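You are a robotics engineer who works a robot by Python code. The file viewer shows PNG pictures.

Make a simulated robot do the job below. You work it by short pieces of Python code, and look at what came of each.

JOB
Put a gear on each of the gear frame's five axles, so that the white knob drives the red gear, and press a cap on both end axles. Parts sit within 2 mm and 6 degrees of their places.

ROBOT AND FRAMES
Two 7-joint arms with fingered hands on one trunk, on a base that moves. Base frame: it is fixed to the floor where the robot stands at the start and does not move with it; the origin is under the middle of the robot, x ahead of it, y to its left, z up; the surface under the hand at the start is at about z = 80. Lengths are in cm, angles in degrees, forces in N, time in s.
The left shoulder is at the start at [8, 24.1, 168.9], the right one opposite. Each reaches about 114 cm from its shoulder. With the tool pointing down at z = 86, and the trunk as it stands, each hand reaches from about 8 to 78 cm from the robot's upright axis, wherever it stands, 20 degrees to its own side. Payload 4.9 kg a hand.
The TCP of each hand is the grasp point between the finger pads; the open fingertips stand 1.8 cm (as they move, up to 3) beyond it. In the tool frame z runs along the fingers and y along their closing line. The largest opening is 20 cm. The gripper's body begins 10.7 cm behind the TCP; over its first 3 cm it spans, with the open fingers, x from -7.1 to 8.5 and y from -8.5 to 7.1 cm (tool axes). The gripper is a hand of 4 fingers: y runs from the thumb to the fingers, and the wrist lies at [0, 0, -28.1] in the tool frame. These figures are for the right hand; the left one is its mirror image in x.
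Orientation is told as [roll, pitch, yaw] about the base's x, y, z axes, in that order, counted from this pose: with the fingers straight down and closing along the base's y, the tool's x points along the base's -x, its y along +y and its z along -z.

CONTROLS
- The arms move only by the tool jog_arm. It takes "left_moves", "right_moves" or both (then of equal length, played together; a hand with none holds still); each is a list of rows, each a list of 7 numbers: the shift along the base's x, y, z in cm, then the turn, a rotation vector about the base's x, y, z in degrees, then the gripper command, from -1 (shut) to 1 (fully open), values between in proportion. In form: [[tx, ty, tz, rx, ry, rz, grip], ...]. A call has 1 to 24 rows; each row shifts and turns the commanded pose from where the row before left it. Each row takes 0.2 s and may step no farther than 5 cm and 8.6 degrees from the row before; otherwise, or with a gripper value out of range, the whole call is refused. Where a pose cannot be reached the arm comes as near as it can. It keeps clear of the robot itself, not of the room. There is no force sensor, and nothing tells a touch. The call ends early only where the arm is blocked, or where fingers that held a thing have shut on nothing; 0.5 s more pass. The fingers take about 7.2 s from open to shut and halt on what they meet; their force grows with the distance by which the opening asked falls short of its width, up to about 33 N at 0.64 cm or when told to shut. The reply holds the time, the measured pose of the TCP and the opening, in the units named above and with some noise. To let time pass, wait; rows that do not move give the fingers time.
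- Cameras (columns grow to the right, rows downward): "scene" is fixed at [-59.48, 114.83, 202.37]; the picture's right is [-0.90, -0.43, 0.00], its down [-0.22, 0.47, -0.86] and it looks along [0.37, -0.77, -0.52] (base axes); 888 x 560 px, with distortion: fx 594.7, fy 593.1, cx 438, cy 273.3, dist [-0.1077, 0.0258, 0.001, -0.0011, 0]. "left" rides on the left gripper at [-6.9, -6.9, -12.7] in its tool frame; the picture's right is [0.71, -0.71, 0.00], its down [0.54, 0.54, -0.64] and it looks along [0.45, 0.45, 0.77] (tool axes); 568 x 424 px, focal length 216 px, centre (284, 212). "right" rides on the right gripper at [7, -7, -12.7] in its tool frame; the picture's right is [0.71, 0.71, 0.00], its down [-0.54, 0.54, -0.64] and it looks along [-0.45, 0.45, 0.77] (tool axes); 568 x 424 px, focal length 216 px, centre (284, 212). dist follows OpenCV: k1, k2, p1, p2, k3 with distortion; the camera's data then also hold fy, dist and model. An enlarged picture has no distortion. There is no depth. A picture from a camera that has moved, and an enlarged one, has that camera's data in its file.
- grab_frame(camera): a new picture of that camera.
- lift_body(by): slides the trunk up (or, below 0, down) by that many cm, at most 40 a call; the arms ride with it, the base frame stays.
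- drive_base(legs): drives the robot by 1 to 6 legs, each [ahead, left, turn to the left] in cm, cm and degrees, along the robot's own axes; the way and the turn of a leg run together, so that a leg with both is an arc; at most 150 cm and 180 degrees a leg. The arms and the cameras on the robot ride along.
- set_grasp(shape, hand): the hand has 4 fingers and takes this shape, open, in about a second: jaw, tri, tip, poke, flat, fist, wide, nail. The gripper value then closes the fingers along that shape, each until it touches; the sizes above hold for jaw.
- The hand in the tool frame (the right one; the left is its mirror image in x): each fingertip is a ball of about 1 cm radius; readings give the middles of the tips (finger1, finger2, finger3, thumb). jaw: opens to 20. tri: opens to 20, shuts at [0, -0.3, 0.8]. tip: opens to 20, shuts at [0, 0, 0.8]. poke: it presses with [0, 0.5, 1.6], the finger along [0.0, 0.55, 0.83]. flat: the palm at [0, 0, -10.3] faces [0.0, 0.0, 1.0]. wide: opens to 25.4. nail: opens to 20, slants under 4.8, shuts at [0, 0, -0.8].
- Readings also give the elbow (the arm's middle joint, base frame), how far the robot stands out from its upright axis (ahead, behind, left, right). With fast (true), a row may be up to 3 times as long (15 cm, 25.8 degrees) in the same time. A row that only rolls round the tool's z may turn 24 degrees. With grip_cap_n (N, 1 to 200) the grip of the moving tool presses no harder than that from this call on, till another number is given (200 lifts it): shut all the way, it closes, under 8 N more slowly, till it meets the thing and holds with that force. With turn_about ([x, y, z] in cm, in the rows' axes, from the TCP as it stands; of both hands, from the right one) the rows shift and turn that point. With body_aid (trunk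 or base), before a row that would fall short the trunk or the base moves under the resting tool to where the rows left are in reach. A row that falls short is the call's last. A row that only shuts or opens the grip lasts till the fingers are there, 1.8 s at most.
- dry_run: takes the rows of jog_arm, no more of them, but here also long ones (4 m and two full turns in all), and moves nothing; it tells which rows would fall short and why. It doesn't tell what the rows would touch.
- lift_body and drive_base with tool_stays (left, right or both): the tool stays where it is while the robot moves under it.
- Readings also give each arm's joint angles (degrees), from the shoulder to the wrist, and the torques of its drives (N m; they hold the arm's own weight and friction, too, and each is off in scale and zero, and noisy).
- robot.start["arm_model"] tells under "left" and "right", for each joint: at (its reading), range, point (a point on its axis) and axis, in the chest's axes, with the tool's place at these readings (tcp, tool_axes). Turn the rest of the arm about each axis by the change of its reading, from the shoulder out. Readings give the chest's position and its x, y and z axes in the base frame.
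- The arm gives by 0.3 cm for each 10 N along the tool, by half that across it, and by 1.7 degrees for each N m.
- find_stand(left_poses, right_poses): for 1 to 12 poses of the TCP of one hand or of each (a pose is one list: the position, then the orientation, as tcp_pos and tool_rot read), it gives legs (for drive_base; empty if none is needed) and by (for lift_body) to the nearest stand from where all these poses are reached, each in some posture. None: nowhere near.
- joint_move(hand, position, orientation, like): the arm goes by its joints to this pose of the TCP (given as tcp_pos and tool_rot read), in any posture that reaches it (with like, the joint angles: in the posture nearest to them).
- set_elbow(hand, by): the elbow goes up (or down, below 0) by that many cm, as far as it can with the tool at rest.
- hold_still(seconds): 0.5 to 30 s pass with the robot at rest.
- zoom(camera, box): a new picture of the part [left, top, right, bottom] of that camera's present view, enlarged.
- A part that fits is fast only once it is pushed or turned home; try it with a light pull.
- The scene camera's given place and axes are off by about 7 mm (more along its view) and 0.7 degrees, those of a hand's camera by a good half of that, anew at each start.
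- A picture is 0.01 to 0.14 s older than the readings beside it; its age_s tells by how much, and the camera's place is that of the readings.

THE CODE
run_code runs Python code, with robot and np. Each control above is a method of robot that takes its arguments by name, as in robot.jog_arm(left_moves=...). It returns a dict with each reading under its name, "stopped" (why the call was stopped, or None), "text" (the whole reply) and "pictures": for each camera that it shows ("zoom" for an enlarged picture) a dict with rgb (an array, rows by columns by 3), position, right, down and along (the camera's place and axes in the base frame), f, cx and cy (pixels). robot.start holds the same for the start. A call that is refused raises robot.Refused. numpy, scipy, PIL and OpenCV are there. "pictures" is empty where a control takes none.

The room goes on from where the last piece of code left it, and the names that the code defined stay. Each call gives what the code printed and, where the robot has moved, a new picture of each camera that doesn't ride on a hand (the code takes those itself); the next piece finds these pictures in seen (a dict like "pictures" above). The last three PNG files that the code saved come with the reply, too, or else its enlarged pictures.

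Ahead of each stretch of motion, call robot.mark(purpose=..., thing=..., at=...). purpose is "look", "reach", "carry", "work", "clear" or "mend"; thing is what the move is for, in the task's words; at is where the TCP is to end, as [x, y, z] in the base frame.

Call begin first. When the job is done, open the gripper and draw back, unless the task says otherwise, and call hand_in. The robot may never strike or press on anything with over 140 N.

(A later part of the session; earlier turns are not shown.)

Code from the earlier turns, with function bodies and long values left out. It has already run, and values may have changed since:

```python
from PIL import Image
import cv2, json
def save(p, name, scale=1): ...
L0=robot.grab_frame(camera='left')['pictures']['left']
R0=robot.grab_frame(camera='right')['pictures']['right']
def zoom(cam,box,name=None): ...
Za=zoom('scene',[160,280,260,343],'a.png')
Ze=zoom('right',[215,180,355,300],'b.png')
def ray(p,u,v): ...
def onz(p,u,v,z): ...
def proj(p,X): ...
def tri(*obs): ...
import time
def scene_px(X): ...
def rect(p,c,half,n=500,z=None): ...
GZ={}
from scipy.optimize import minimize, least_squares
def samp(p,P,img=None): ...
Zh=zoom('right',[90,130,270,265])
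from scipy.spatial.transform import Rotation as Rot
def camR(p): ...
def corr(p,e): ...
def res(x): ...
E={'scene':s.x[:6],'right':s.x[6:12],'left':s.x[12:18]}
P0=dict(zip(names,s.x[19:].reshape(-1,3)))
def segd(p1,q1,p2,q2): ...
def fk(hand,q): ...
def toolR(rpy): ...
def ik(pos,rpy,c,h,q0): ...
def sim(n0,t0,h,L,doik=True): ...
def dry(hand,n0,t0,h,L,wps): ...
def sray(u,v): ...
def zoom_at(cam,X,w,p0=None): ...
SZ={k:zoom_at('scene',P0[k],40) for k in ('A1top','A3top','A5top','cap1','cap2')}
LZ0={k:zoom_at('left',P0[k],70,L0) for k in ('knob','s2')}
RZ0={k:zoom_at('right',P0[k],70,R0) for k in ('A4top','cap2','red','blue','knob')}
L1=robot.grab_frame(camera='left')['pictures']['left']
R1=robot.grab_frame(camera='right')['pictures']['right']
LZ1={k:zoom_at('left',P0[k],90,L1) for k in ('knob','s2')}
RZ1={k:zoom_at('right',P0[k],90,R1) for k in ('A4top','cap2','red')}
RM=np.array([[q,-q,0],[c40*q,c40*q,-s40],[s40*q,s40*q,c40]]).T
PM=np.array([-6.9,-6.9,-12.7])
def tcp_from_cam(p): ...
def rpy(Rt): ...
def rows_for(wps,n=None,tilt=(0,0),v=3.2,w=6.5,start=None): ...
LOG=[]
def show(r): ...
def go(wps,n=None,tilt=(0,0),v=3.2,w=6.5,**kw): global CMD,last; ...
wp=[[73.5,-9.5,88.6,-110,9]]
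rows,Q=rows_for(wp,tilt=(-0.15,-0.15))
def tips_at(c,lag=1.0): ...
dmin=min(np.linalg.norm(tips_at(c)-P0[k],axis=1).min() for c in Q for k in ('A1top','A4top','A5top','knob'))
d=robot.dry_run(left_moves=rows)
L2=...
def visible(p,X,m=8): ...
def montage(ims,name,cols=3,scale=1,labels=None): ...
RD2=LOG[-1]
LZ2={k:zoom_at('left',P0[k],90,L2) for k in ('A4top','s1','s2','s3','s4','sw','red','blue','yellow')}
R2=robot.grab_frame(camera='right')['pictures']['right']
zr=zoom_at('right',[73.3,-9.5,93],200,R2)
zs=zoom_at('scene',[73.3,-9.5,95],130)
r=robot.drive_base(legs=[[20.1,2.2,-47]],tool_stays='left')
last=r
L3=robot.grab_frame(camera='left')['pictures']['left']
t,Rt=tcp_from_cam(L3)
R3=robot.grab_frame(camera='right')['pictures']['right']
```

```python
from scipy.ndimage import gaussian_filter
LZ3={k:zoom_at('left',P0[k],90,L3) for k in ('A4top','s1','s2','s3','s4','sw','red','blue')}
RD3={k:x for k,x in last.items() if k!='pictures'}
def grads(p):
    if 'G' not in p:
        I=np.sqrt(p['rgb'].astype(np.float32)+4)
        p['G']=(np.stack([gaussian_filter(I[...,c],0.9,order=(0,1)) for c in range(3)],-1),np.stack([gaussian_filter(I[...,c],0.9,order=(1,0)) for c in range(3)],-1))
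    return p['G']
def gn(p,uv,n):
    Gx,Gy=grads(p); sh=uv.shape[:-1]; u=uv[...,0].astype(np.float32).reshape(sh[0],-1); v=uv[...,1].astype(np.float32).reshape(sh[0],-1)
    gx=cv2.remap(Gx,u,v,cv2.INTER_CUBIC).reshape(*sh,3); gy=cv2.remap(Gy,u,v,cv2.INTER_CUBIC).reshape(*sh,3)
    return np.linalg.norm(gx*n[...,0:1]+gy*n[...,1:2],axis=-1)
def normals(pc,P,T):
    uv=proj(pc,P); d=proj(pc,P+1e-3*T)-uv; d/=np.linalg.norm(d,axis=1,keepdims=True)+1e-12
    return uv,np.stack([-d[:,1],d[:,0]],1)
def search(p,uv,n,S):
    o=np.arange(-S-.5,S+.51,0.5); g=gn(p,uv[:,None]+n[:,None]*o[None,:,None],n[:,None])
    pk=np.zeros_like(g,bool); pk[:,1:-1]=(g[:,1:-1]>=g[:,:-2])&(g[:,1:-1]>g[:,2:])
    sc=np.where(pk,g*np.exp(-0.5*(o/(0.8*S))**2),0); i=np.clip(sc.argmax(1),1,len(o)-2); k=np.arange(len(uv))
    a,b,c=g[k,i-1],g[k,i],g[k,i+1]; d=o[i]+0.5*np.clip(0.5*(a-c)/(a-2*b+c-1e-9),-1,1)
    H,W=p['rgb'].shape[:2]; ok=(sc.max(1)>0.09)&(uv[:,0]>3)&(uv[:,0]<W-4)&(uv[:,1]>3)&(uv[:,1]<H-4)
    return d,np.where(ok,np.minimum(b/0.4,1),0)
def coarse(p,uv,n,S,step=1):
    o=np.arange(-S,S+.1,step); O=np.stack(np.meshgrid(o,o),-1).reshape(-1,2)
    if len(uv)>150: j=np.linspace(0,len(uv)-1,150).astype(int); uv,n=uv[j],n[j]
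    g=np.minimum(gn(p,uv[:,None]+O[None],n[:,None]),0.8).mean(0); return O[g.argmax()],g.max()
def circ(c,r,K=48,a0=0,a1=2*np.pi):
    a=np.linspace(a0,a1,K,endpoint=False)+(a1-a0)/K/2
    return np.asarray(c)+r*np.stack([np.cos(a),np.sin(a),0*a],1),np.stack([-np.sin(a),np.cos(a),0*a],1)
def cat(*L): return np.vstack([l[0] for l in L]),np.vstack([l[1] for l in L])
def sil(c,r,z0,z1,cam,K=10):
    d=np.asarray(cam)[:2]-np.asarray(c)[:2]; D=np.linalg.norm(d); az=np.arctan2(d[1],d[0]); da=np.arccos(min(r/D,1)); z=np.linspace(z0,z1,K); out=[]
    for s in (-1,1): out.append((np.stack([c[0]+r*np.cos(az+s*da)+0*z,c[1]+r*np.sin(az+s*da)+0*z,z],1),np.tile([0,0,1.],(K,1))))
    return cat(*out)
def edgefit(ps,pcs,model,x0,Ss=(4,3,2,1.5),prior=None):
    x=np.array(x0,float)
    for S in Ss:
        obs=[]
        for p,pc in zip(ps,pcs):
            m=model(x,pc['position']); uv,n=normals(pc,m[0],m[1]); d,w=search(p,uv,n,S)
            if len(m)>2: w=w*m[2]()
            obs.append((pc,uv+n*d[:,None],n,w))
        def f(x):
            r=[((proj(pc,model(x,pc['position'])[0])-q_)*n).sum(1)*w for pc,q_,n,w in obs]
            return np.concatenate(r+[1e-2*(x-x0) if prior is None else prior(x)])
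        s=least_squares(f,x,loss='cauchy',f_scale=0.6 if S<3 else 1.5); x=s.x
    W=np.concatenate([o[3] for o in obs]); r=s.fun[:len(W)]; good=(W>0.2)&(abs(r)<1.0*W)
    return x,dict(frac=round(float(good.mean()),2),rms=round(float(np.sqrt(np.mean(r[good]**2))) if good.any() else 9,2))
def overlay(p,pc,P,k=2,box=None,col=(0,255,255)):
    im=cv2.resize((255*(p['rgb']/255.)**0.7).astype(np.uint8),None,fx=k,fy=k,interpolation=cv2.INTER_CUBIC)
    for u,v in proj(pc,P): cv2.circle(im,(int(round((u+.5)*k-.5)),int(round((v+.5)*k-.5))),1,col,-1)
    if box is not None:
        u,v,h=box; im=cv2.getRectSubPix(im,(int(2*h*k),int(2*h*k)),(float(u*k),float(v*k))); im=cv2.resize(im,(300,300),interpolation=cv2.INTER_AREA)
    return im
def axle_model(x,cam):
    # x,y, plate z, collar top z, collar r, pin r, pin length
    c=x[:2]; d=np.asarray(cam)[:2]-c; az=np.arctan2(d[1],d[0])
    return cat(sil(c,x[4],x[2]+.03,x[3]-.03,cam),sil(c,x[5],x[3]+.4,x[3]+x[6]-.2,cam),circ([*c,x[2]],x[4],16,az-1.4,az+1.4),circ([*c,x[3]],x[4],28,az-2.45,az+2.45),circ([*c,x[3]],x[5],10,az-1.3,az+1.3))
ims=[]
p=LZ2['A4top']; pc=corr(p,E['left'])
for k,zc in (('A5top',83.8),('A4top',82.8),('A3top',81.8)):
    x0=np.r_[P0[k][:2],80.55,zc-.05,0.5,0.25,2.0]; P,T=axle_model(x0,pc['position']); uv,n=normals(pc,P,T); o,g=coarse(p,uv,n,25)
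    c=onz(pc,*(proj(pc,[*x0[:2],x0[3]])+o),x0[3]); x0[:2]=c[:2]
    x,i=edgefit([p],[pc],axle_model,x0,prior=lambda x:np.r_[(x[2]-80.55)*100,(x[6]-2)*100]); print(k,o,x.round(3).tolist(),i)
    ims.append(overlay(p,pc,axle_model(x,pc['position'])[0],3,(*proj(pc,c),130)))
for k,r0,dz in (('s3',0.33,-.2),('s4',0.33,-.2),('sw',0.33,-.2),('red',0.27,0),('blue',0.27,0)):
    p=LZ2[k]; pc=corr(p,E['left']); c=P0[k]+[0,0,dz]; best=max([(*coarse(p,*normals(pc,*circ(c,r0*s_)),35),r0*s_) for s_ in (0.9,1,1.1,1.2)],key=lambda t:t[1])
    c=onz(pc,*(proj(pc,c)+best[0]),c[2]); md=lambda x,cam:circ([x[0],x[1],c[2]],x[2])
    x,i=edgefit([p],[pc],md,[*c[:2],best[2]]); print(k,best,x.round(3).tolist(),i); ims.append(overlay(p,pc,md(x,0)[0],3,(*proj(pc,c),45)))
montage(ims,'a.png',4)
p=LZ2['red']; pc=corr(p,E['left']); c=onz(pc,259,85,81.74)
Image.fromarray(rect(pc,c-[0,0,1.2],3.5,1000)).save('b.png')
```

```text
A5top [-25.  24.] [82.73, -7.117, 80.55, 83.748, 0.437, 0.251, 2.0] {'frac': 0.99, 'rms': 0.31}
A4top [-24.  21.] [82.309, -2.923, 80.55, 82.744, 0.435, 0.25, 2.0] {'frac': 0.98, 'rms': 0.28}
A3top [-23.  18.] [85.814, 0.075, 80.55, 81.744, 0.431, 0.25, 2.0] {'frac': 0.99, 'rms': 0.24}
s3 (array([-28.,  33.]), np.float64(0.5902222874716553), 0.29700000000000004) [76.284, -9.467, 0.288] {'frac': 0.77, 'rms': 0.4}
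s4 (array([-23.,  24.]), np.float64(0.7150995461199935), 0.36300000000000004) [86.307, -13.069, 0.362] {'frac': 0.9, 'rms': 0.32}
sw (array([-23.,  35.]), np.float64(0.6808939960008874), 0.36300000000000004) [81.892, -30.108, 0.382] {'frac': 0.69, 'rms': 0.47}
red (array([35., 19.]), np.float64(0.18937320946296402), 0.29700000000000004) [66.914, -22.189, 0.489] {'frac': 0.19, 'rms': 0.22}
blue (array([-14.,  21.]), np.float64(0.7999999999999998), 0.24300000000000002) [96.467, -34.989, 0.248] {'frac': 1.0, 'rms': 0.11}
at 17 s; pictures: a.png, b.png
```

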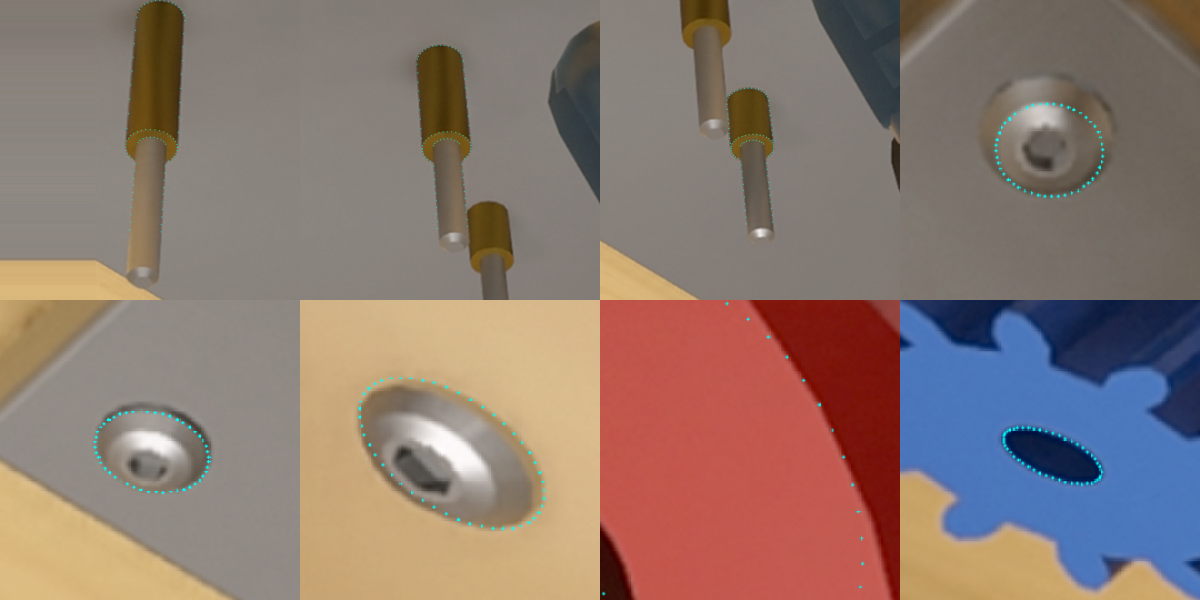

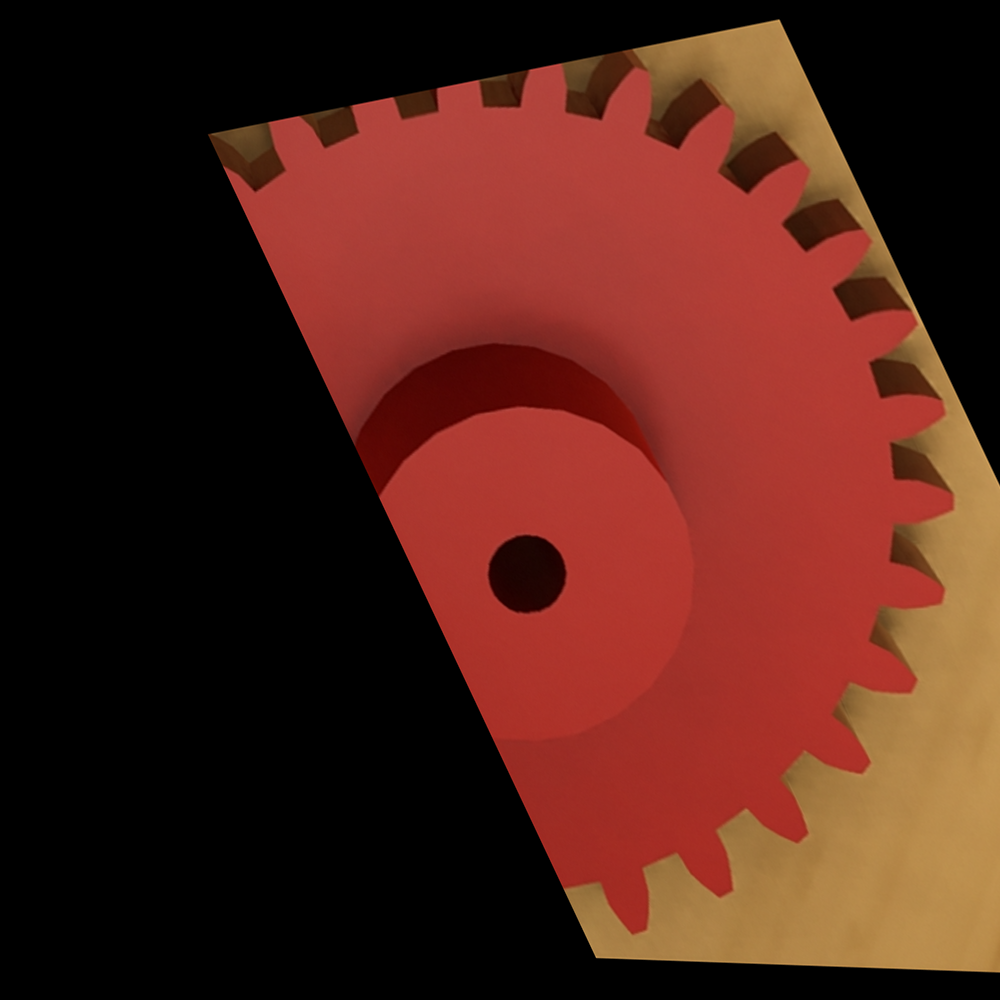

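```python
src=r'''
PAR={}; PRI={}; BLK=[]
def setp(k,v,mean=None,sd=None):
    PAR[k]=np.array(v,float); PRI[k]=(np.array(v if mean is None else mean,float),np.broadcast_to(np.array(5. if sd is None else sd,float),PAR[k].shape).copy())
NT={'blue':26,'yellow':22,'green':34,'gray':18,'red':30,'knob':12}
def rv(v): return cv2.Rodrigues(np.radians(np.asarray(v,float)))[0]
STN={}
def station(name,p,rd=None):
    # pose of a hand camera station; the left one is told by its TCP
    if p['cam']=='left':
        t,Rt=tcp_from_cam(p); sd=0.075
        if rd is not None:
            t=(t+np.array(rd['left_tcp_pos']))/2; Rt=Rot.from_matrix([Rt,toolR(rd['left_tool_rot'])]).mean().as_matrix(); sd=0.053
        STN[name]=dict(cam='left',t=t,R=Rt,tips=None if rd is None else np.array(rd['left_fingertips'])); setp('P'+name,np.zeros(6),sd=[sd]*6)
    else:
        STN[name]=dict(cam=p['cam'],t=np.array(p['position']),R=camR(p)); setp('P'+name,np.zeros(6),sd=0.075 if p['cam']=='right' else 1e-4)
def tcp(st,V=None):
    V=V or PAR; s=STN[st]; d=V['P'+st]; return s['t']+d[:3],rv(d[3:])@s['R']
def campose(st,V=None):
    V=V or PAR; s=STN[st]; t,R=tcp(st,V); e=V['E'+s['cam']]
    if s['cam']=='left': t=t+R@PM; R=R@RM
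    return t+R@e[:3],R@rv(e[3:])
def PC(p,st=None,V=None):
    t,R=campose(st or p['st'],V); return dict(position=t,right=R[:,0],down=R[:,1],along=R[:,2],f=p['f'],cx=p['cx']-.5,cy=p['cy']-.5,rgb=p['rgb'])
def teeth(N,ph,z,w):
    rp=N*0.1; r=np.array([rp+w[4],rp-.08,rp+.06,rp+w[5]]); h=w[:4]; P=[];T=[]
    for s in (-1,1):
        for i in range(3): P.append([(r[i]+r[i+1])/2,s*(h[i]+h[i+1])/2]); T.append([r[i+1]-r[i],s*(h[i+1]-h[i])])
    P.append([r[3],0]);T.append([0,1]); a=np.pi/N; P.append([r[0]*np.cos(a),r[0]*np.sin(a)]);T.append([-np.sin(a),np.cos(a)])
    e=np.exp(1j*(np.radians(ph)+2*np.pi*np.arange(N)/N))[:,None]
    P=(e*(np.array(P)@[1,1j])).ravel(); T=(e*(np.array(T)@[1,1j])).ravel()
    return np.stack([P.real,P.imag,np.full(len(P),z)],1),np.stack([T.real,T.imag,np.zeros(len(P))],1)
def cyl_free(P,cam,r,z0,z1,c=(0,0)):
    ok=np.ones(len(P),bool)
    for z in np.linspace(z0,z1,int(3+(z1-z0)/min(r,0.5)*2)):
        s=(z-P[:,2])/(cam[2]-P[:,2]); Q=P[:,:2]+s[:,None]*(cam[:2]-P[:,:2]); ok&=~((s>1e-4)&(np.linalg.norm(Q-c,axis=1)<r))
    return ok
def part_local(kind,cam,V):
    # edges of a part about its own bottom centre; cam in the part's frame
    H=V['H']; az=np.arctan2(cam[1],cam[0])
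    if kind=='knob':
        K=V['K']; a=np.radians(K[5])+np.arange(12)*np.pi/6; e=np.exp(1j*a)[:,None]
        Pk=(e*(K[3]+1j*np.array([-.22,0,.22]))).ravel(); Tk=(e*1j*np.ones(3)).ravel()
        top=(np.stack([Pk.real,Pk.imag,np.full(36,K[0])],1),np.stack([Tk.real,Tk.imag,np.zeros(36)],1))
        low=(top[0]-[0,0,K[0]-K[1]],top[1]); t1=teeth(12,0,K[2],V['WP'])
        P,T=cat(top,circ([0,0,K[0]],H[2],24),low,t1); vis=np.ones(len(P),bool)
        vis[60:96]=np.cos(np.repeat(a,3)-az)>0.3; vis[96:]=cyl_free(t1[0],cam,K[3]+.12,K[1],K[0])&cyl_free(t1[0],cam,K[4]+.05,K[2],K[1]); return P,T,vis
    if kind.startswith('cap'):
        C=V['C']; el=np.arctan2(cam[2],np.hypot(cam[0],cam[1])); b=C[2]
        P,T=cat(sil([0,0],C[0],.12,C[1]-.2,cam),circ([0,0,0],C[0],20,az-1.3,az+1.3),circ([0,0,C[1]-b*(1-np.cos(el))],C[0]-b*(1-np.sin(el)),20,az+np.pi-1.2,az+np.pi+1.2)); return P,T,np.ones(len(P),bool)
    w=teeth(NT[kind],0,H[0],V['WW'])
    top=circ([0,0,H[1]],H[3],60) if kind=='red' else teeth(12,0,H[1],V['WP'])
    P,T=cat(w,top,circ([0,0,H[1]],H[2],24)); vis=np.ones(len(P),bool); vis[:len(w[0])]=cyl_free(w[0],cam,1.2 if kind=='red' else 1.45,H[0],H[1])
    return P,T,vis
def partR(x): return rv([x[4],x[5],0])@rv([0,0,x[3]])
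def part_pose(key,V=None):
    V=V or PAR; x=V[key]; return x[:3]+[0,0,V['zt'][0]],partR(x)
def model(key,cam,V):
    if key[0]=='A':
        i=int(key[1]); F=V['F']; zp=V['zt'][0]+F[0]
        P,T=axle_model(np.r_[V[key],zp,zp+F[1]+F[2]*max(i-2,0),F[3],F[4],[4.4,1.9,1.9,1.9,2.5][i-1]],cam); vis=np.ones(len(P),bool)
        if i<3: vis[:20]=False; vis[[4,14]]=True
        return P,T,vis
    t,R=part_pose(key,V); P,T,vis=part_local(key.split('_')[0],R.T@(cam-t),V); return P@R.T+t,T@R.T,vis
def deps(key):
    if key[0]=='A': return [key,'zt','F']
    if key.startswith('knob'): return [key,'zt','H','K','WP']
    if key.startswith('cap'): return [key,'zt','C']
    return [key,'zt','H','WW','WP']
def finger_chain(r):
    return np.array([[np.interp(r,FT[:,0],FT[:,1+2*j]),np.interp(r,FT[:,0],FT[:,2+2*j])] for j in range(3)]+[[r,0.8]])
def finger_balls(t,R,rs):
    B=[]
    for d,r in zip(([-1,0],[0,1],[1,0],[0,-1]),rs):
        c=finger_chain(r)
        for j,(ra,rb) in enumerate(((1.3,1.45),(1.45,1.3),(1.3,1.1))):
            for s in np.linspace(0,1,7): q=c[j]+(c[j+1]-c[j])*s; B.append([*(t+R@[d[0]*q[0],d[1]*q[0],q[1]]),ra+(rb-ra)*s])
    return np.array(B)
def hand_free(P,cam,st):
    tips=STN[st].get('tips')
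    if tips is None: return np.ones(len(P),bool)
    B=finger_balls(*tcp(st),np.linalg.norm(tips[:,:2],axis=1)); D=cam-P; D/=np.linalg.norm(D,axis=1,keepdims=True)
    W=B[None,:,:3]-P[:,None]; s=np.maximum((W*D[:,None]).sum(-1),0)
    return (np.linalg.norm(W-s[...,None]*D[:,None],axis=-1)>B[None,:,3]).all(1)
def measure(b,S,S0=0):
    p=b['p']; pc=PC(p); P,T,vis=model(b['key'],pc['position'],PAR); vis=vis&hand_free(P,pc['position'],p.get('hand',p['st']))
    if b.get('mask'): vis=vis&b['mask'](P,pc['position'])
    uv,n=normals(pc,P,T); H,W=p['rgb'].shape[:2]; o=np.zeros(2)
    if S0:
        if S0>20: o,_=coarse(p,uv[vis],n[vis],S0,2); o=o+coarse(p,uv[vis]+o,n[vis],3)[0]
        else: o,_=coarse(p,uv[vis],n[vis],S0)
    uv=uv+o; d,w=search(p,uv,n,S); vis=vis&(uv[:,0]>3)&(uv[:,0]<W-4)&(uv[:,1]>3)&(uv[:,1]<H-4)
    b.update(q=uv+n*d[:,None],n=n,w=w*vis,vis=vis,o=o)
def bres(b,V):
    pc=PC(b['p'],None,V); return ((proj(pc,model(b['key'],pc['position'],V)[0])-b['q'])*b['n']).sum(1)
def solve(blocks,free=None,it=3,c=0.7):
    global COV,IDX
    ks=[k for k in PAR if free is None or k in free]; IDX={}; n=0
    for k in ks: IDX[k]=np.arange(n,n+len(PAR[k])); n+=len(PAR[k])
    for _ in range(it):
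        A=np.zeros((n,n)); g=np.zeros(n)
        for k in ks: m,s=PRI[k]; A[IDX[k],IDX[k]]+=1/s**2; g[IDX[k]]+=(PAR[k]-m)/s**2
        for b in blocks:
            st=b['p']['st']; dk=[k for k in deps(b['key'])+['P'+st,'E'+STN[st]['cam']] if k in IDX]
            if not dk or b['w'].sum()<4: continue
            r=bres(b,PAR); J=[]
            for k in dk:
                for j in range(len(PAR[k])):
                    V=dict(PAR); V[k]=PAR[k].copy(); V[k][j]+=1e-4; J.append((bres(b,V)-r)/1e-4)
            J=np.array(J).T; sig=0.4*max(1,b['p']['f']/(3570 if STN[st]['cam']=='scene' else 1300))
            w=b['w']**2/(1+(r/c)**2)/(sig**2*max(b['w'].sum()/12,1)); ii=np.concatenate([IDX[k] for k in dk])
            A[np.ix_(ii,ii)]+=J.T@(J*w[:,None]); g[ii]+=J.T@(w*r)
        COV=np.linalg.inv(A); dx=-COV@g
        for k in ks: PAR[k]=PAR[k]+dx[IDX[k]]
def sd(k): return np.sqrt(np.diag(COV))[IDX[k]]
def qual(b):
    r=bres(b,PAR); g=(b['w']>0.2)&(abs(r)<1.2); return f"{b['p']['st']}:{b['key']} {g.sum()}/{b['vis'].sum()} {np.sqrt(np.mean(r[g]**2)) if g.any() else 9:.2f}"
def refine(blocks,free=None,Ss=(4,3,2,2)):
    for S in Ss:
        for b in blocks: measure(b,S)
        solve(blocks,free,2,c=0.35*S)
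def bview(b,size=400):
    p=b['p']; pc=PC(p); P=model(b['key'],pc['position'],PAR)[0]; uv=proj(pc,P); c=(uv.min(0)+uv.max(0))/2; h=(uv.max(0)-uv.min(0)).max()/2+10; k=size/(2*h)
    M=np.array([[k,0,size/2-k*c[0]],[0,k,size/2-k*c[1]]]); im=cv2.warpAffine((255*(p['rgb']/255.)**0.7).astype(np.uint8),M,(size,size),flags=cv2.INTER_CUBIC)
    for (u,v) in uv[b['vis']]@M[:,:2].T+M[:,2]: cv2.circle(im,(int(round(u)),int(round(v))),1,(255,0,255) if b['key'][:3] in('blu','gre') else (0,255,255),-1)
    cv2.putText(im,qual(b),(3,14),0,0.5,(255,255,255),1,cv2.LINE_AA); return im
def phase_search(b,S0=12,per=None):
    k=b['key']; best=(-1,0,0); kind=k.split('_')[0]; per=per or {'red':12,'knob':30}.get(kind,180); p=b['p']; pc=PC(p); ph0=PAR[k][3]
    for ph in ph0+np.arange(-per/2,per/2,1.5):
        PAR[k][3]=ph; P,T,vis=model(k,pc['position'],PAR); vis=vis&hand_free(P,pc['position'],p.get('hand',p['st']))
        if b.get('mask'): vis=vis&b['mask'](P,pc['position'])
        uv,n=normals(pc,P[vis],T[vis]); o,g=coarse(p,uv,n,S0,1.5 if S0>4 else 1)
        if g>best[0]: best=(g,ph,o)
    PAR[k][3]=best[1]; PRI[k][0][3]=best[1]; return best
'''
exec(src)
# finger joints in the tool frame, from the pivots seen by the left camera
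def tool_ray(u,v): return PM,RM@np.array([(u-284)/216.3,(v-212)/216.3,1])
def pivot(uvs):
    def f(x):
        r,z,o=x; X=np.array([[-r,-o,z],[-o,-r,z],[-o,r,z],[r,-o,z]]); Y=(X-PM)@RM
        return (Y[:,:2]/Y[:,2:]*216.3+[284,212]-np.array(uvs)/2).ravel()
    s=least_squares(f,[7,-3,1.1]); return s.x,s.fun
print(pivot([(419,274),(708,303),(436,507),(707,510)])); print(pivot([(323,312),(841,307),(396,600),(749,604)]))
```

```text
(array([ 6.36, -1.87,  1.1 ]), array([ 2.59,  6.83,  1.91, -7.67, -1.24,  1.39, -2.26, -0.11]))
(array([ 7.81, -5.08,  0.94]), array([-6.82, -1.52, -7.18,  0.98, -1.91,  1.51, -2.59, -0.49]))
at 17 s; pictures: none, as the robot has not moved
```

```python
FT=np.array([[1,4.8,-12,5.8,-4.6,3.0,-0.9],[2.4,4.8,-12,6.5,-4.6,4.2,-1.0],[5.5,4.8,-12,7.9,-5,6.9,-1.4],[11,4.8,-12,8.6,-5.2,10.5,-1.7]])
setp('zt',[80.],sd=0.5); setp('H',[0.6,1.8,0.265,1.15],sd=0.1); setp('F',[0.6,0.2,1.0,0.43,0.245],sd=0.1)
setp('WW',[.145,.145,.11,.05,-.25,.2],sd=.03); setp('WP',[.12,.135,.11,.04,-.25,.2],sd=.03); setp('K',[3.8,2.4,1.0,1.38,0.6,0],sd=[.2,.3,.3,.1,.01,15]); setp('C',[0.7,1.2,0.1],sd=[.1,.2,.01])
setp('Escene',E['scene'],np.zeros(6),[.7,.7,1.2,.5,.5,.5]); setp('Eright',E['right'],np.zeros(6),[.3,.3,.4,.3,.3,.3]); setp('Eleft',np.zeros(6),np.zeros(6),[.3,.3,.4,.3,.3,.3])
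station('S',Za); station('R0',R0); station('R1',R1); station('L0',L0,robot.start)
station('L1',L1,{'left_tcp_pos':[66.99,10.03,94.57],'left_tool_rot':[0.2,0.2,-0.1],'left_fingertips':robot.start['left_fingertips']}); station('L2',L2,RD2[1]); station('L3',L3,RD3)
for D,st in ((GZ,'S'),(SZ,'S'),(RZ0,'R0'),(RZ1,'R1'),(LZ0,'L0'),(LZ1,'L1'),(LZ2,'L2'),(LZ3,'L3')):
    for p in D.values(): p['st']=st
for p in (Ze,Zh): p['st']='R0'
for i in range(1,6): setp(f'A{i}',P0[f'A{i}top'][:2])
for k in ('blue','yellow','green','gray','red','knob','cap1','cap2'): setp(k,[*P0[k][:2],0,0,0,0],sd=[5,5,1e-4,100,1e-4,1e-4])
BLK=[]
def add(p,key,**kw): b=dict(p=p,key=key,**kw); BLK.append(b); return b
t0=time.time()
for k in ('blue','yellow','green','gray','red','knob'):
    b=add(GZ[k],k); print(k,phase_search(b,4)); measure(b,3,4)
for k,p in (('A1',SZ['A1top']),('A2',SZ['A1top']),('A3',SZ['A3top']),('A4',SZ['A3top']),('A5',SZ['A5top']),('cap1',SZ['cap1']),('cap2',SZ['cap2'])): measure(add(p,k),3,8)
objs=['A1','A2','A3','A4','A5','blue','yellow','green','gray','red','knob','cap1','cap2']
solve(BLK,objs); refine(BLK,objs+['H','F','K','C'],(5,3,2))
print(time.time()-t0)
for k in objs+['H','F','K','C']: print(k,PAR[k].round(3).tolist())
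montage([bview(b) for b in BLK],'a.png',4)
```

```text
blue (np.float64(0.799999999999998), np.float64(-3.0), array([1., 3.]))
yellow (np.float64(0.7890523874970604), np.float64(-51.0), array([1., 1.]))
green (np.float64(0.7562115002916107), np.float64(64.5), array([-1.,  2.]))
gray (np.float64(0.7834233297057666), np.float64(45.0), array([0., 2.]))
red (np.float64(0.7422022382215425), np.float64(0.0), array([1., 3.]))
knob (np.float64(0.5821047822895514), np.float64(9.0), array([2., 4.]))
2.1773102283477783
A1 [86.585, 6.086]
A2 [83.923, 3.37]
A3 [85.116, 0.185]
A4 [81.623, -2.808]
A5 [82.028, -6.987]
blue [95.45, -34.484, -0.0, -3.19, 0.0, 0.0]
yellow [98.059, 13.189, -0.0, -50.592, 0.0, 0.0]
green [111.614, 7.092, -0.0, 64.403, 0.0, 0.0]
gray [107.124, -9.805, -0.0, 46.055, 0.0, 0.0]
red [66.657, -22.311, -0.0, -0.175, 0.0, 0.0]
knob [69.669, 0.447, -0.0, 7.768, 0.0, -0.0]
cap1 [100.72, -21.993, -0.0, -0.0, -0.0, 0.0]
cap2 [63.68, -53.496, 0.0, 0.0, -0.0, -0.0]
H [0.592, 1.788, 0.245, 1.098]
F [0.6, 0.192, 0.997, 0.433, 0.248]
K [3.797, 2.405, 1.001, 1.355, 0.6, -8.256]
C [0.682, 1.271, 0.1]
at 17 s; pictures: a.png
```

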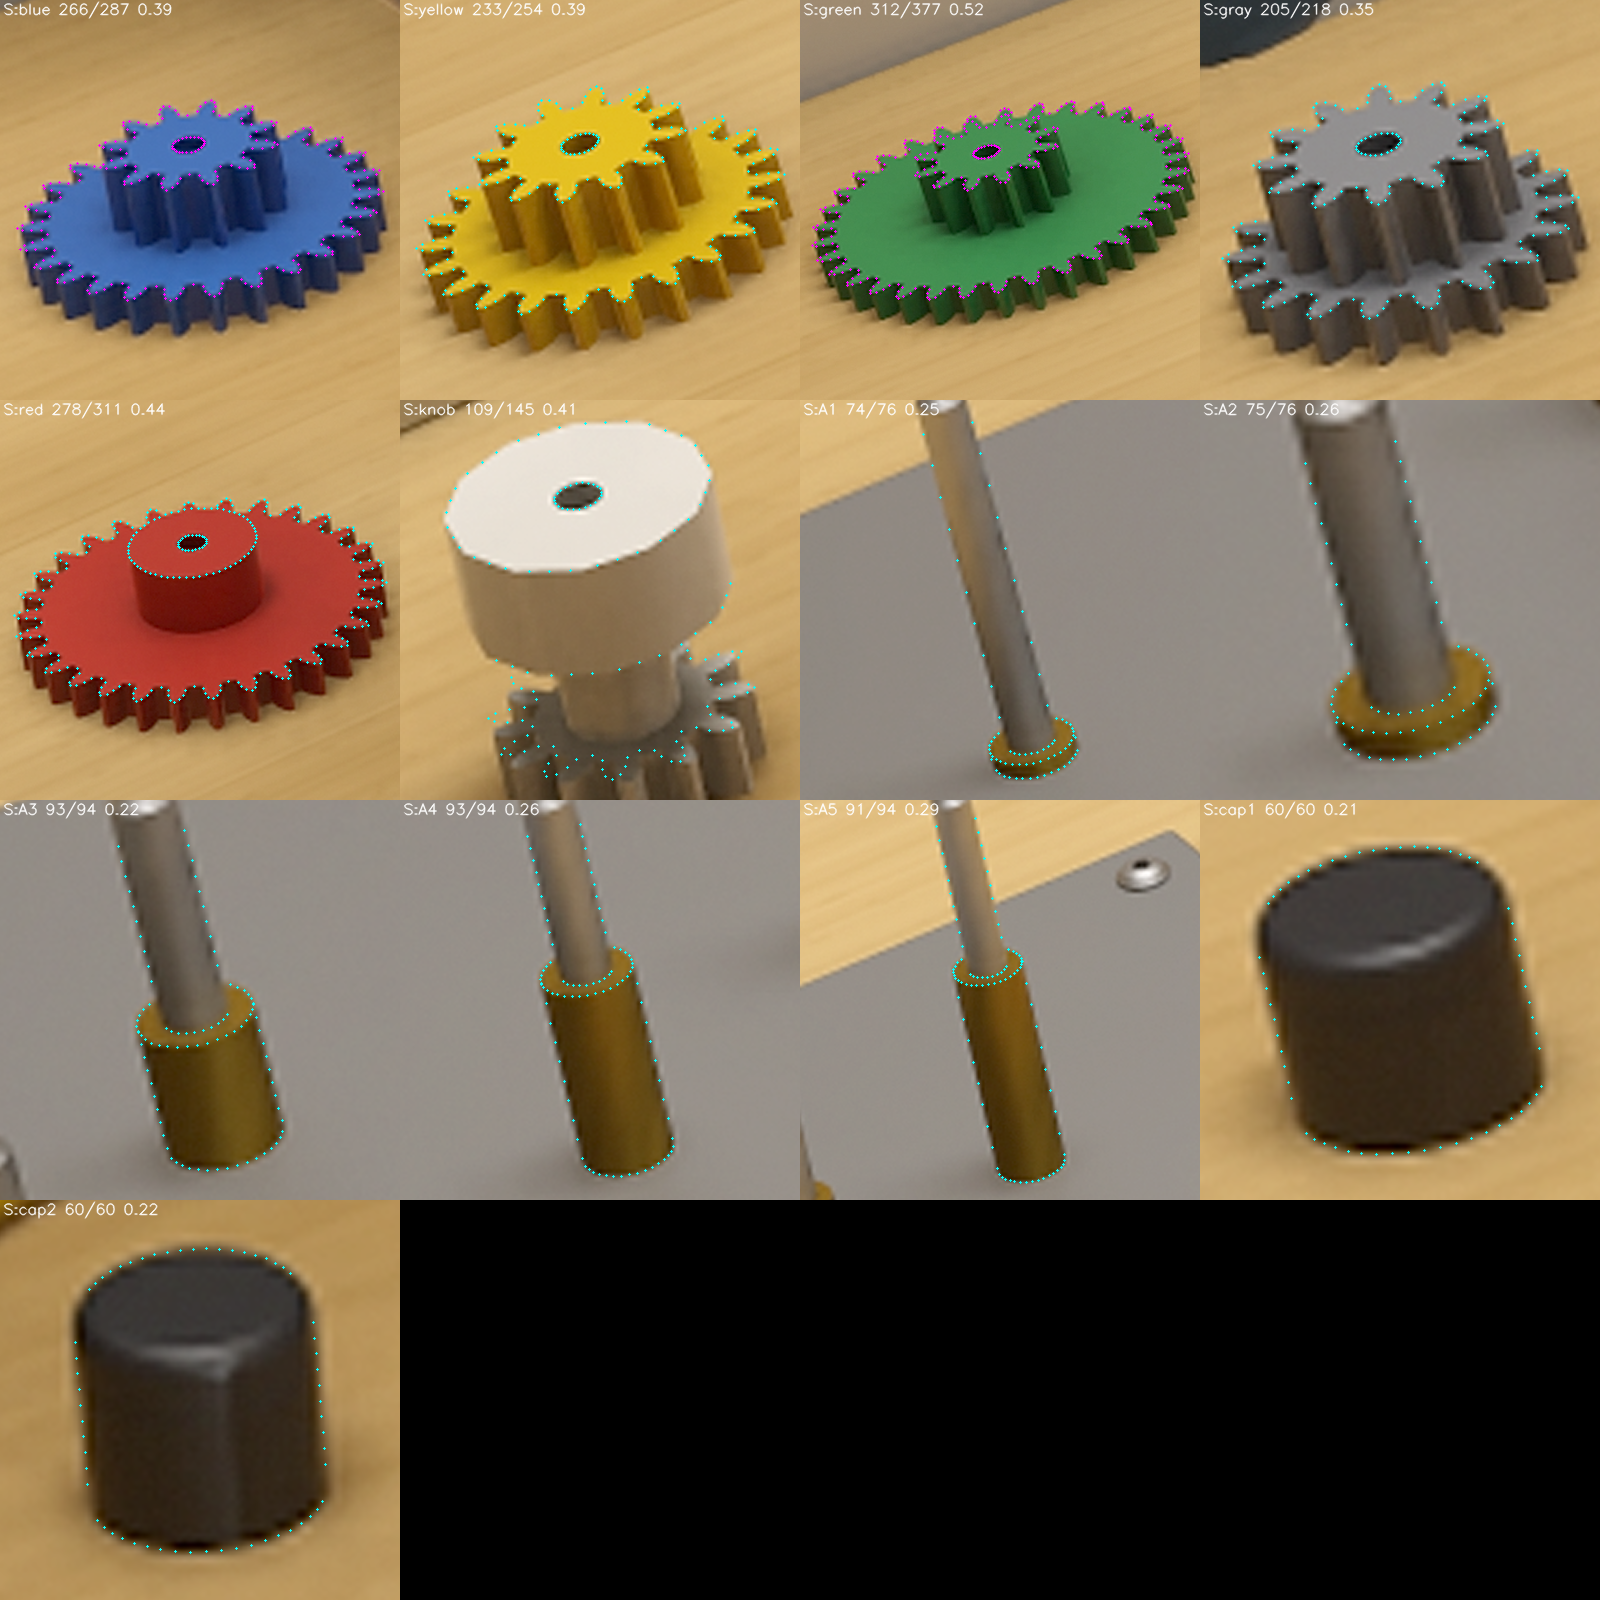

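```python
b=[b for b in BLK if b['key']=='knob'][0]; p=b['p']; pc=PC(p); flat=PAR['knob'][3]+PAR['K'][5]; res_=[]
for h in np.arange(0.6,1.25,0.05):
    for a in range(-15,15):
        V=dict(PAR); V['K']=PAR['K'].copy(); V['knob']=PAR['knob'].copy(); V['K'][2]=h; V['K'][5]=a; V['knob'][3]=flat-a
        P,T,vis=model('knob',pc['position'],V); vis[:96]=False; uv,n=normals(pc,P[vis],T[vis]); res_.append((np.minimum(gn(p,uv,n),.6).mean(),h,a))
res_.sort(reverse=True); print(np.array(res_[:6]))
_,h,a=res_[0]; setp('K',[3.8,2.4,h,1.355,0.6,a],sd=[.1,.1,.1,.1,.01,2]); PAR['knob'][3]=flat-a
new=[]
for p,k,S in [(RZ0['A4top'],f'A{i}',10) for i in range(1,6)]+[(RZ0[k],k,12) for k in ('cap2','red','blue','knob')]+[(Ze,k,6) for k in ('green','yellow','gray','cap1')]+[(RZ1['A4top'],f'A{i}',10) for i in range(1,6)]+[(RZ1['A4top'],'yellow',12),(RZ1['red'],'red',24),(RZ1['cap2'],'cap2',40),(LZ0['knob'],'knob',40),(LZ1['knob'],'knob',60)]:
    b=add(p,k); measure(b,3,S); new.append(b)
for Z in (LZ2,LZ3):
    for p,k,S in [(Z['A4top'],f'A{i}',30) for i in (3,4,5)]+[(Z['red'],'red',70),(Z['blue'],'blue',40),(Z['s1'],'yellow',30)]:
        b=add(p,k); measure(b,4,S); new.append(b)
print([(b['p']['st'],b['key'],b['o'].tolist()) for b in new])
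solve(BLK,c=50,it=3); solve(BLK,c=3,it=3); refine(BLK,Ss=(8,5,3,2,2))
for k in PAR: print(k,PAR[k].round(3).tolist(),'+-',sd(k).round(3).tolist())
print([qual(b) for b in BLK])
montage([bview(b,300) for b in new if b['key'][0]!='A'],'a.png',5)
```

```text
[[  0.51   0.9  -15.  ]
 [  0.51   0.9  -13.  ]
 [  0.51   0.9  -14.  ]
 [  0.49   0.9   14.  ]
 [  0.46   0.9  -12.  ]
 [  0.44   0.95 -14.  ]]
[('R0', 'A1', [3.0, 4.0]), ('R0', 'A2', [3.0, 4.0]), ('R0', 'A3', [3.0, 4.0]), ('R0', 'A4', [3.0, 4.0]), ('R0', 'A5', [2.0, 4.0]), ('R0', 'cap2', [-12.0, 3.0]), ('R0', 'red', [-2.0, 3.0]), ('R0', 'blue', [-3.0, 1.0]), ('R0', 'knob', [-5.0, 1.0]), ('R0', 'green', [0.0, 0.0]), ('R0', 'yellow', [0.0, 0.0]), ('R0', 'gray', [-1.0, 0.0]), ('R0', 'cap1', [-3.0, -1.0]), ('R1', 'A1', [0.0, 7.0]), ('R1', 'A2', [-1.0, 7.0]), ('R1', 'A3', [-1.0, 8.0]), ('R1', 'A4', [-1.0, 9.0]), ('R1', 'A5', [-2.0, 10.0]), ('R1', 'yellow', [-3.0, 4.0]), ('R1', 'red', [-11.0, 7.0]), ('R1', 'cap2', [-35.0, 11.0]), ('L0', 'knob', [9.0, 16.0]), ('L1', 'knob', [11.0, 21.0]), ('L2', 'A3', [-9.0, 12.0]), ('L2', 'A4', [-9.0, 17.0]), ('L2', 'A5', [-4.0, 18.0]), ('L2', 'red', [18.0, 71.0]), ('L2', 'blue', [30.0, 15.0]), ('L2', 'yellow', [-15.0, 2.0]), ('L3', 'A3', [-9.0, 9.0]), ('L3', 'A4', [-9.0, 13.0]), ('L3', 'A5', [-4.0, 14.0]), ('L3', 'red', [26.0, 71.0]), ('L3', 'blue', [33.0, 9.0]), ('L3', 'yellow', [-16.0, 1.0])]
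zt [80.035] +- [0.224]
H [0.669, 1.869, 0.251, 1.099] +- [0.016, 0.017, 0.002, 0.004]
F [0.79, 0.169, 1.004, 0.432, 0.249] +- [0.018, 0.007, 0.004, 0.002, 0.002]
WW [0.158, 0.15, 0.106, 0.053, -0.25, 0.168] +- [0.015, 0.015, 0.016, 0.016, 0.008, 0.009]
WP [0.119, 0.138, 0.113, 0.039, -0.252, 0.17] +- [0.018, 0.016, 0.017, 0.018, 0.008, 0.007]
K [3.768, 2.366, 0.873, 1.356, 0.6, -15.076] +- [0.024, 0.028, 0.023, 0.004, 0.01, 0.618]
C [0.686, 1.267, 0.099] +- [0.003, 0.012, 0.01]
Escene [-0.049, 0.384, 0.662, -0.435, -0.202, -0.607] +- [0.428, 0.22, 0.556, 0.027, 0.126, 0.078]
Eright [0.145, -0.486, -0.212, -0.03, -0.18, -0.135] +- [0.115, 0.156, 0.198, 0.057, 0.11, 0.122]
Eleft [-0.183, -0.156, -0.915, 0.122, 0.057, -0.179] +- [0.048, 0.142, 0.169, 0.041, 0.1, 0.117]
PS [0.0, 0.0, -0.0, 0.0, 0.0, 0.0] +- [0.0, 0.0, 0.0, 0.0, 0.0, 0.0]
PR0 [0.001, -0.057, 0.028, -0.015, -0.076, 0.053] +- [0.055, 0.054, 0.06, 0.055, 0.058, 0.053]
PR1 [-0.027, 0.044, -0.041, 0.008, 0.064, -0.053] +- [0.055, 0.054, 0.059, 0.055, 0.058, 0.053]
PL0 [-0.025, 0.001, 0.002, 0.0, 0.013, -0.004] +- [0.041, 0.041, 0.05, 0.049, 0.049, 0.053]
PL1 [0.042, 0.0, 0.004, -0.001, -0.011, 0.007] +- [0.041, 0.04, 0.043, 0.051, 0.051, 0.052]
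PL2 [-0.018, -0.004, -0.039, 0.032, -0.001, -0.031] +- [0.037, 0.037, 0.036, 0.036, 0.037, 0.037]
PL3 [0.012, 0.01, 0.042, -0.036, 0.002, 0.035] +- [0.037, 0.037, 0.036, 0.036, 0.037, 0.037]
A1 [86.723, 5.867] +- [0.079, 0.073]
A2 [84.06, 3.151] +- [0.071, 0.066]
A3 [85.258, -0.035] +- [0.072, 0.067]
A4 [81.759, -3.029] +- [0.063, 0.06]
A5 [82.165, -7.213] +- [0.064, 0.062]
blue [95.8, -34.9, 0.0, -3.163, 0.0, 0.0] +- [0.123, 0.13, 0.0, 0.167, 0.0, 0.0]
yellow [98.341, 12.89, -0.0, -50.49, -0.0, 0.0] +- [0.114, 0.103, 0.0, 0.226, 0.0, 0.0]
green [111.953, 6.766, -0.0, 64.417, 0.0, 0.0] +- [0.145, 0.131, 0.0, 0.266, 0.0, 0.0]
gray [107.471, -10.167, 0.0, 45.977, 0.0, 0.0] +- [0.129, 0.122, 0.0, 0.501, 0.0, 0.0]
red [66.894, -22.665, -0.0, -0.139, 0.0, 0.0] +- [0.063, 0.065, 0.0, 0.15, 0.0, 0.0]
knob [70.002, 0.031, -0.0, 13.861, 0.0, 0.0] +- [0.041, 0.041, 0.0, 0.363, 0.0, 0.0]
cap1 [101.185, -22.48, -0.0, 0.0, 0.0, -0.0] +- [0.119, 0.12, 0.0, 100.0, 0.0, 0.0]
cap2 [64.053, -54.048, -0.0, 0.0, 0.0, -0.0] +- [0.138, 0.142, 0.0, 100.0, 0.0, 0.0]
['S:blue 280/287 0.33', 'S:yellow 250/254 0.34', 'S:green 345/376 0.46', 'S:gray 215/219 0.32', 'S:red 289/310 0.36', 'S:knob 142/148 0.36', 'S:A1 73/76 0.40', 'S:A2 73/76 0.39', 'S:A3 91/94 0.32', 'S:A4 92/94 0.28', 'S:A5 91/94 0.30', 'S:cap1 60/60 0.23', 'S:cap2 60/60 0.27', 'R0:A1 60/76 0.34', 'R0:A2 64/76 0.34', 'R0:A3 88/94 0.30', 'R0:A4 90/94 0.28', 'R0:A5 90/94 0.33', 'R0:cap2 51/60 0.32', 'R0:red 319/324 0.37', 'R0:blue 305/314 0.42', 'R0:knob 128/133 0.34', 'R0:green 301/381 0.52', 'R0:yellow 207/253 0.52', 'R0:gray 194/219 0.50', 'R0:cap1 60/60 0.69', 'R1:A1 56/76 0.41', 'R1:A2 65/76 0.34', 'R1:A3 85/94 0.32', 'R1:A4 84/94 0.31', 'R1:A5 84/94 0.34', 'R1:yellow 216/253 0.39', 'R1:red 298/324 0.38', 'R1:cap2 60/60 0.29', 'L0:knob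 70/77 0.19', 'L1:knob 83/85 0.18', 'L2:A3 92/94 0.36', 'L2:A4 94/94 0.24', 'L2:A5 93/94 0.24', 'L2:red 184/186 0.30', 'L2:blue 284/286 0.29', 'L2:yellow 187/195 0.33', 'L3:A3 91/94 0.22', 'L3:A4 90/94 0.24', 'L3:A5 89/91 0.28', 'L3:red 178/180 0.29', 'L3:blue 285/286 0.29', 'L3:yellow 204/213 0.35']
at 17 s; pictures: a.png
```

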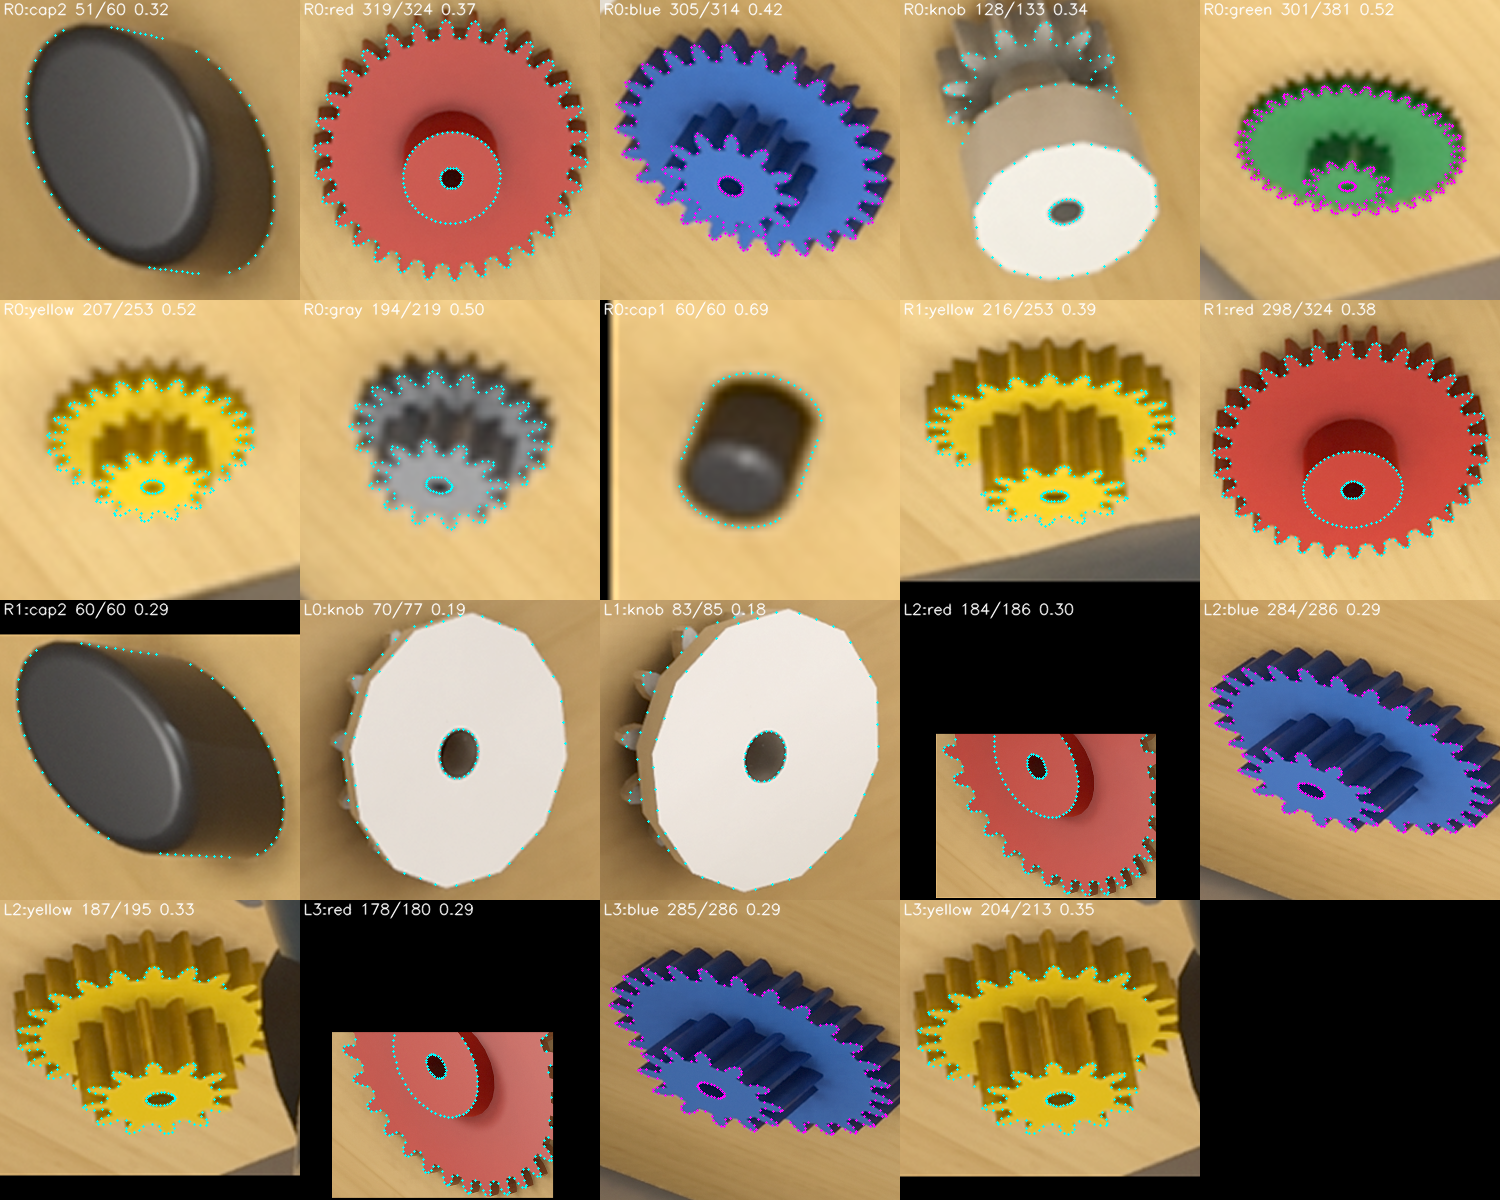

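```python
def sphere_sil(c,r,cam,K=60):
    d=np.asarray(c)-cam; D=np.linalg.norm(d); d/=D; a=np.cross(d,[0,0,1.]); a/=np.linalg.norm(a); b=np.cross(d,a); th=np.linspace(0,2*np.pi,K,endpoint=False)
    return c-d*r*r/D+r*np.sqrt(1-r*r/D/D)*(np.outer(np.cos(th),a)+np.outer(np.sin(th),b))
E['left']=PAR['Eleft']; E['scene']=PAR['Escene']
t,R=tcp('L3'); ims=[]
for tip in STN['L3']['tips']:
    c=t+R@tip; p=zoom_at('left',c,90,L3); p['st']='L3'; pc=PC(p); ims.append(overlay(p,pc,sphere_sil(c,1,pc['position']),1))
for i in (0,1):
    c=t+R@STN['L3']['tips'][i+1]; p=zoom_at('scene',c,40); p['st']='S'; pc=PC(p); ims.append(overlay(p,pc,sphere_sil(c,1,pc['position'],40),2)[350:774,604:1172])
montage(ims,'a.png',3)
e=PAR['Eleft']; PMc=PM+RM@e[:3]; RMc=RM@rv(e[3:]); print(PMc)
def pivot(uvs):
    def f(x):
        r,z,o=x; X=np.array([[-r,-o,z],[-o,-r,z],[-o,r,z],[r,-o,z]]); Y=(X-PMc)@RMc
        return (Y[:,:2]/Y[:,2:]*216.3+[284,212]-np.array(uvs)/2).ravel()
    s=least_squares(f,[7,-3,1.1]); return s.x,s.fun
print(pivot([(419,274),(708,303),(436,507),(707,510)])); print(pivot([(323,312),(841,307),(396,600),(749,604)]))
print(pivot([(287,186),(866,187),(389,555),(748,557)]))
```

```text
[ -7.53  -7.27 -13.3 ]
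(array([ 6.83, -1.62,  1.17]), array([ 5.83,  6.53,  5.19, -7.47,  0.73,  1.18, -0.63,  0.07]))
(array([ 8.39, -5.1 ,  1.01]), array([-2.34, -2.03, -2.83,  1.35, -0.01,  1.46, -0.71, -0.07]))
(array([10.62, -1.98,  1.02]), array([-0.49, -0.02, -0.07,  0.55,  0.89, -0.28,  1.7 , -0.77]))
at 17 s; pictures: a.png
```

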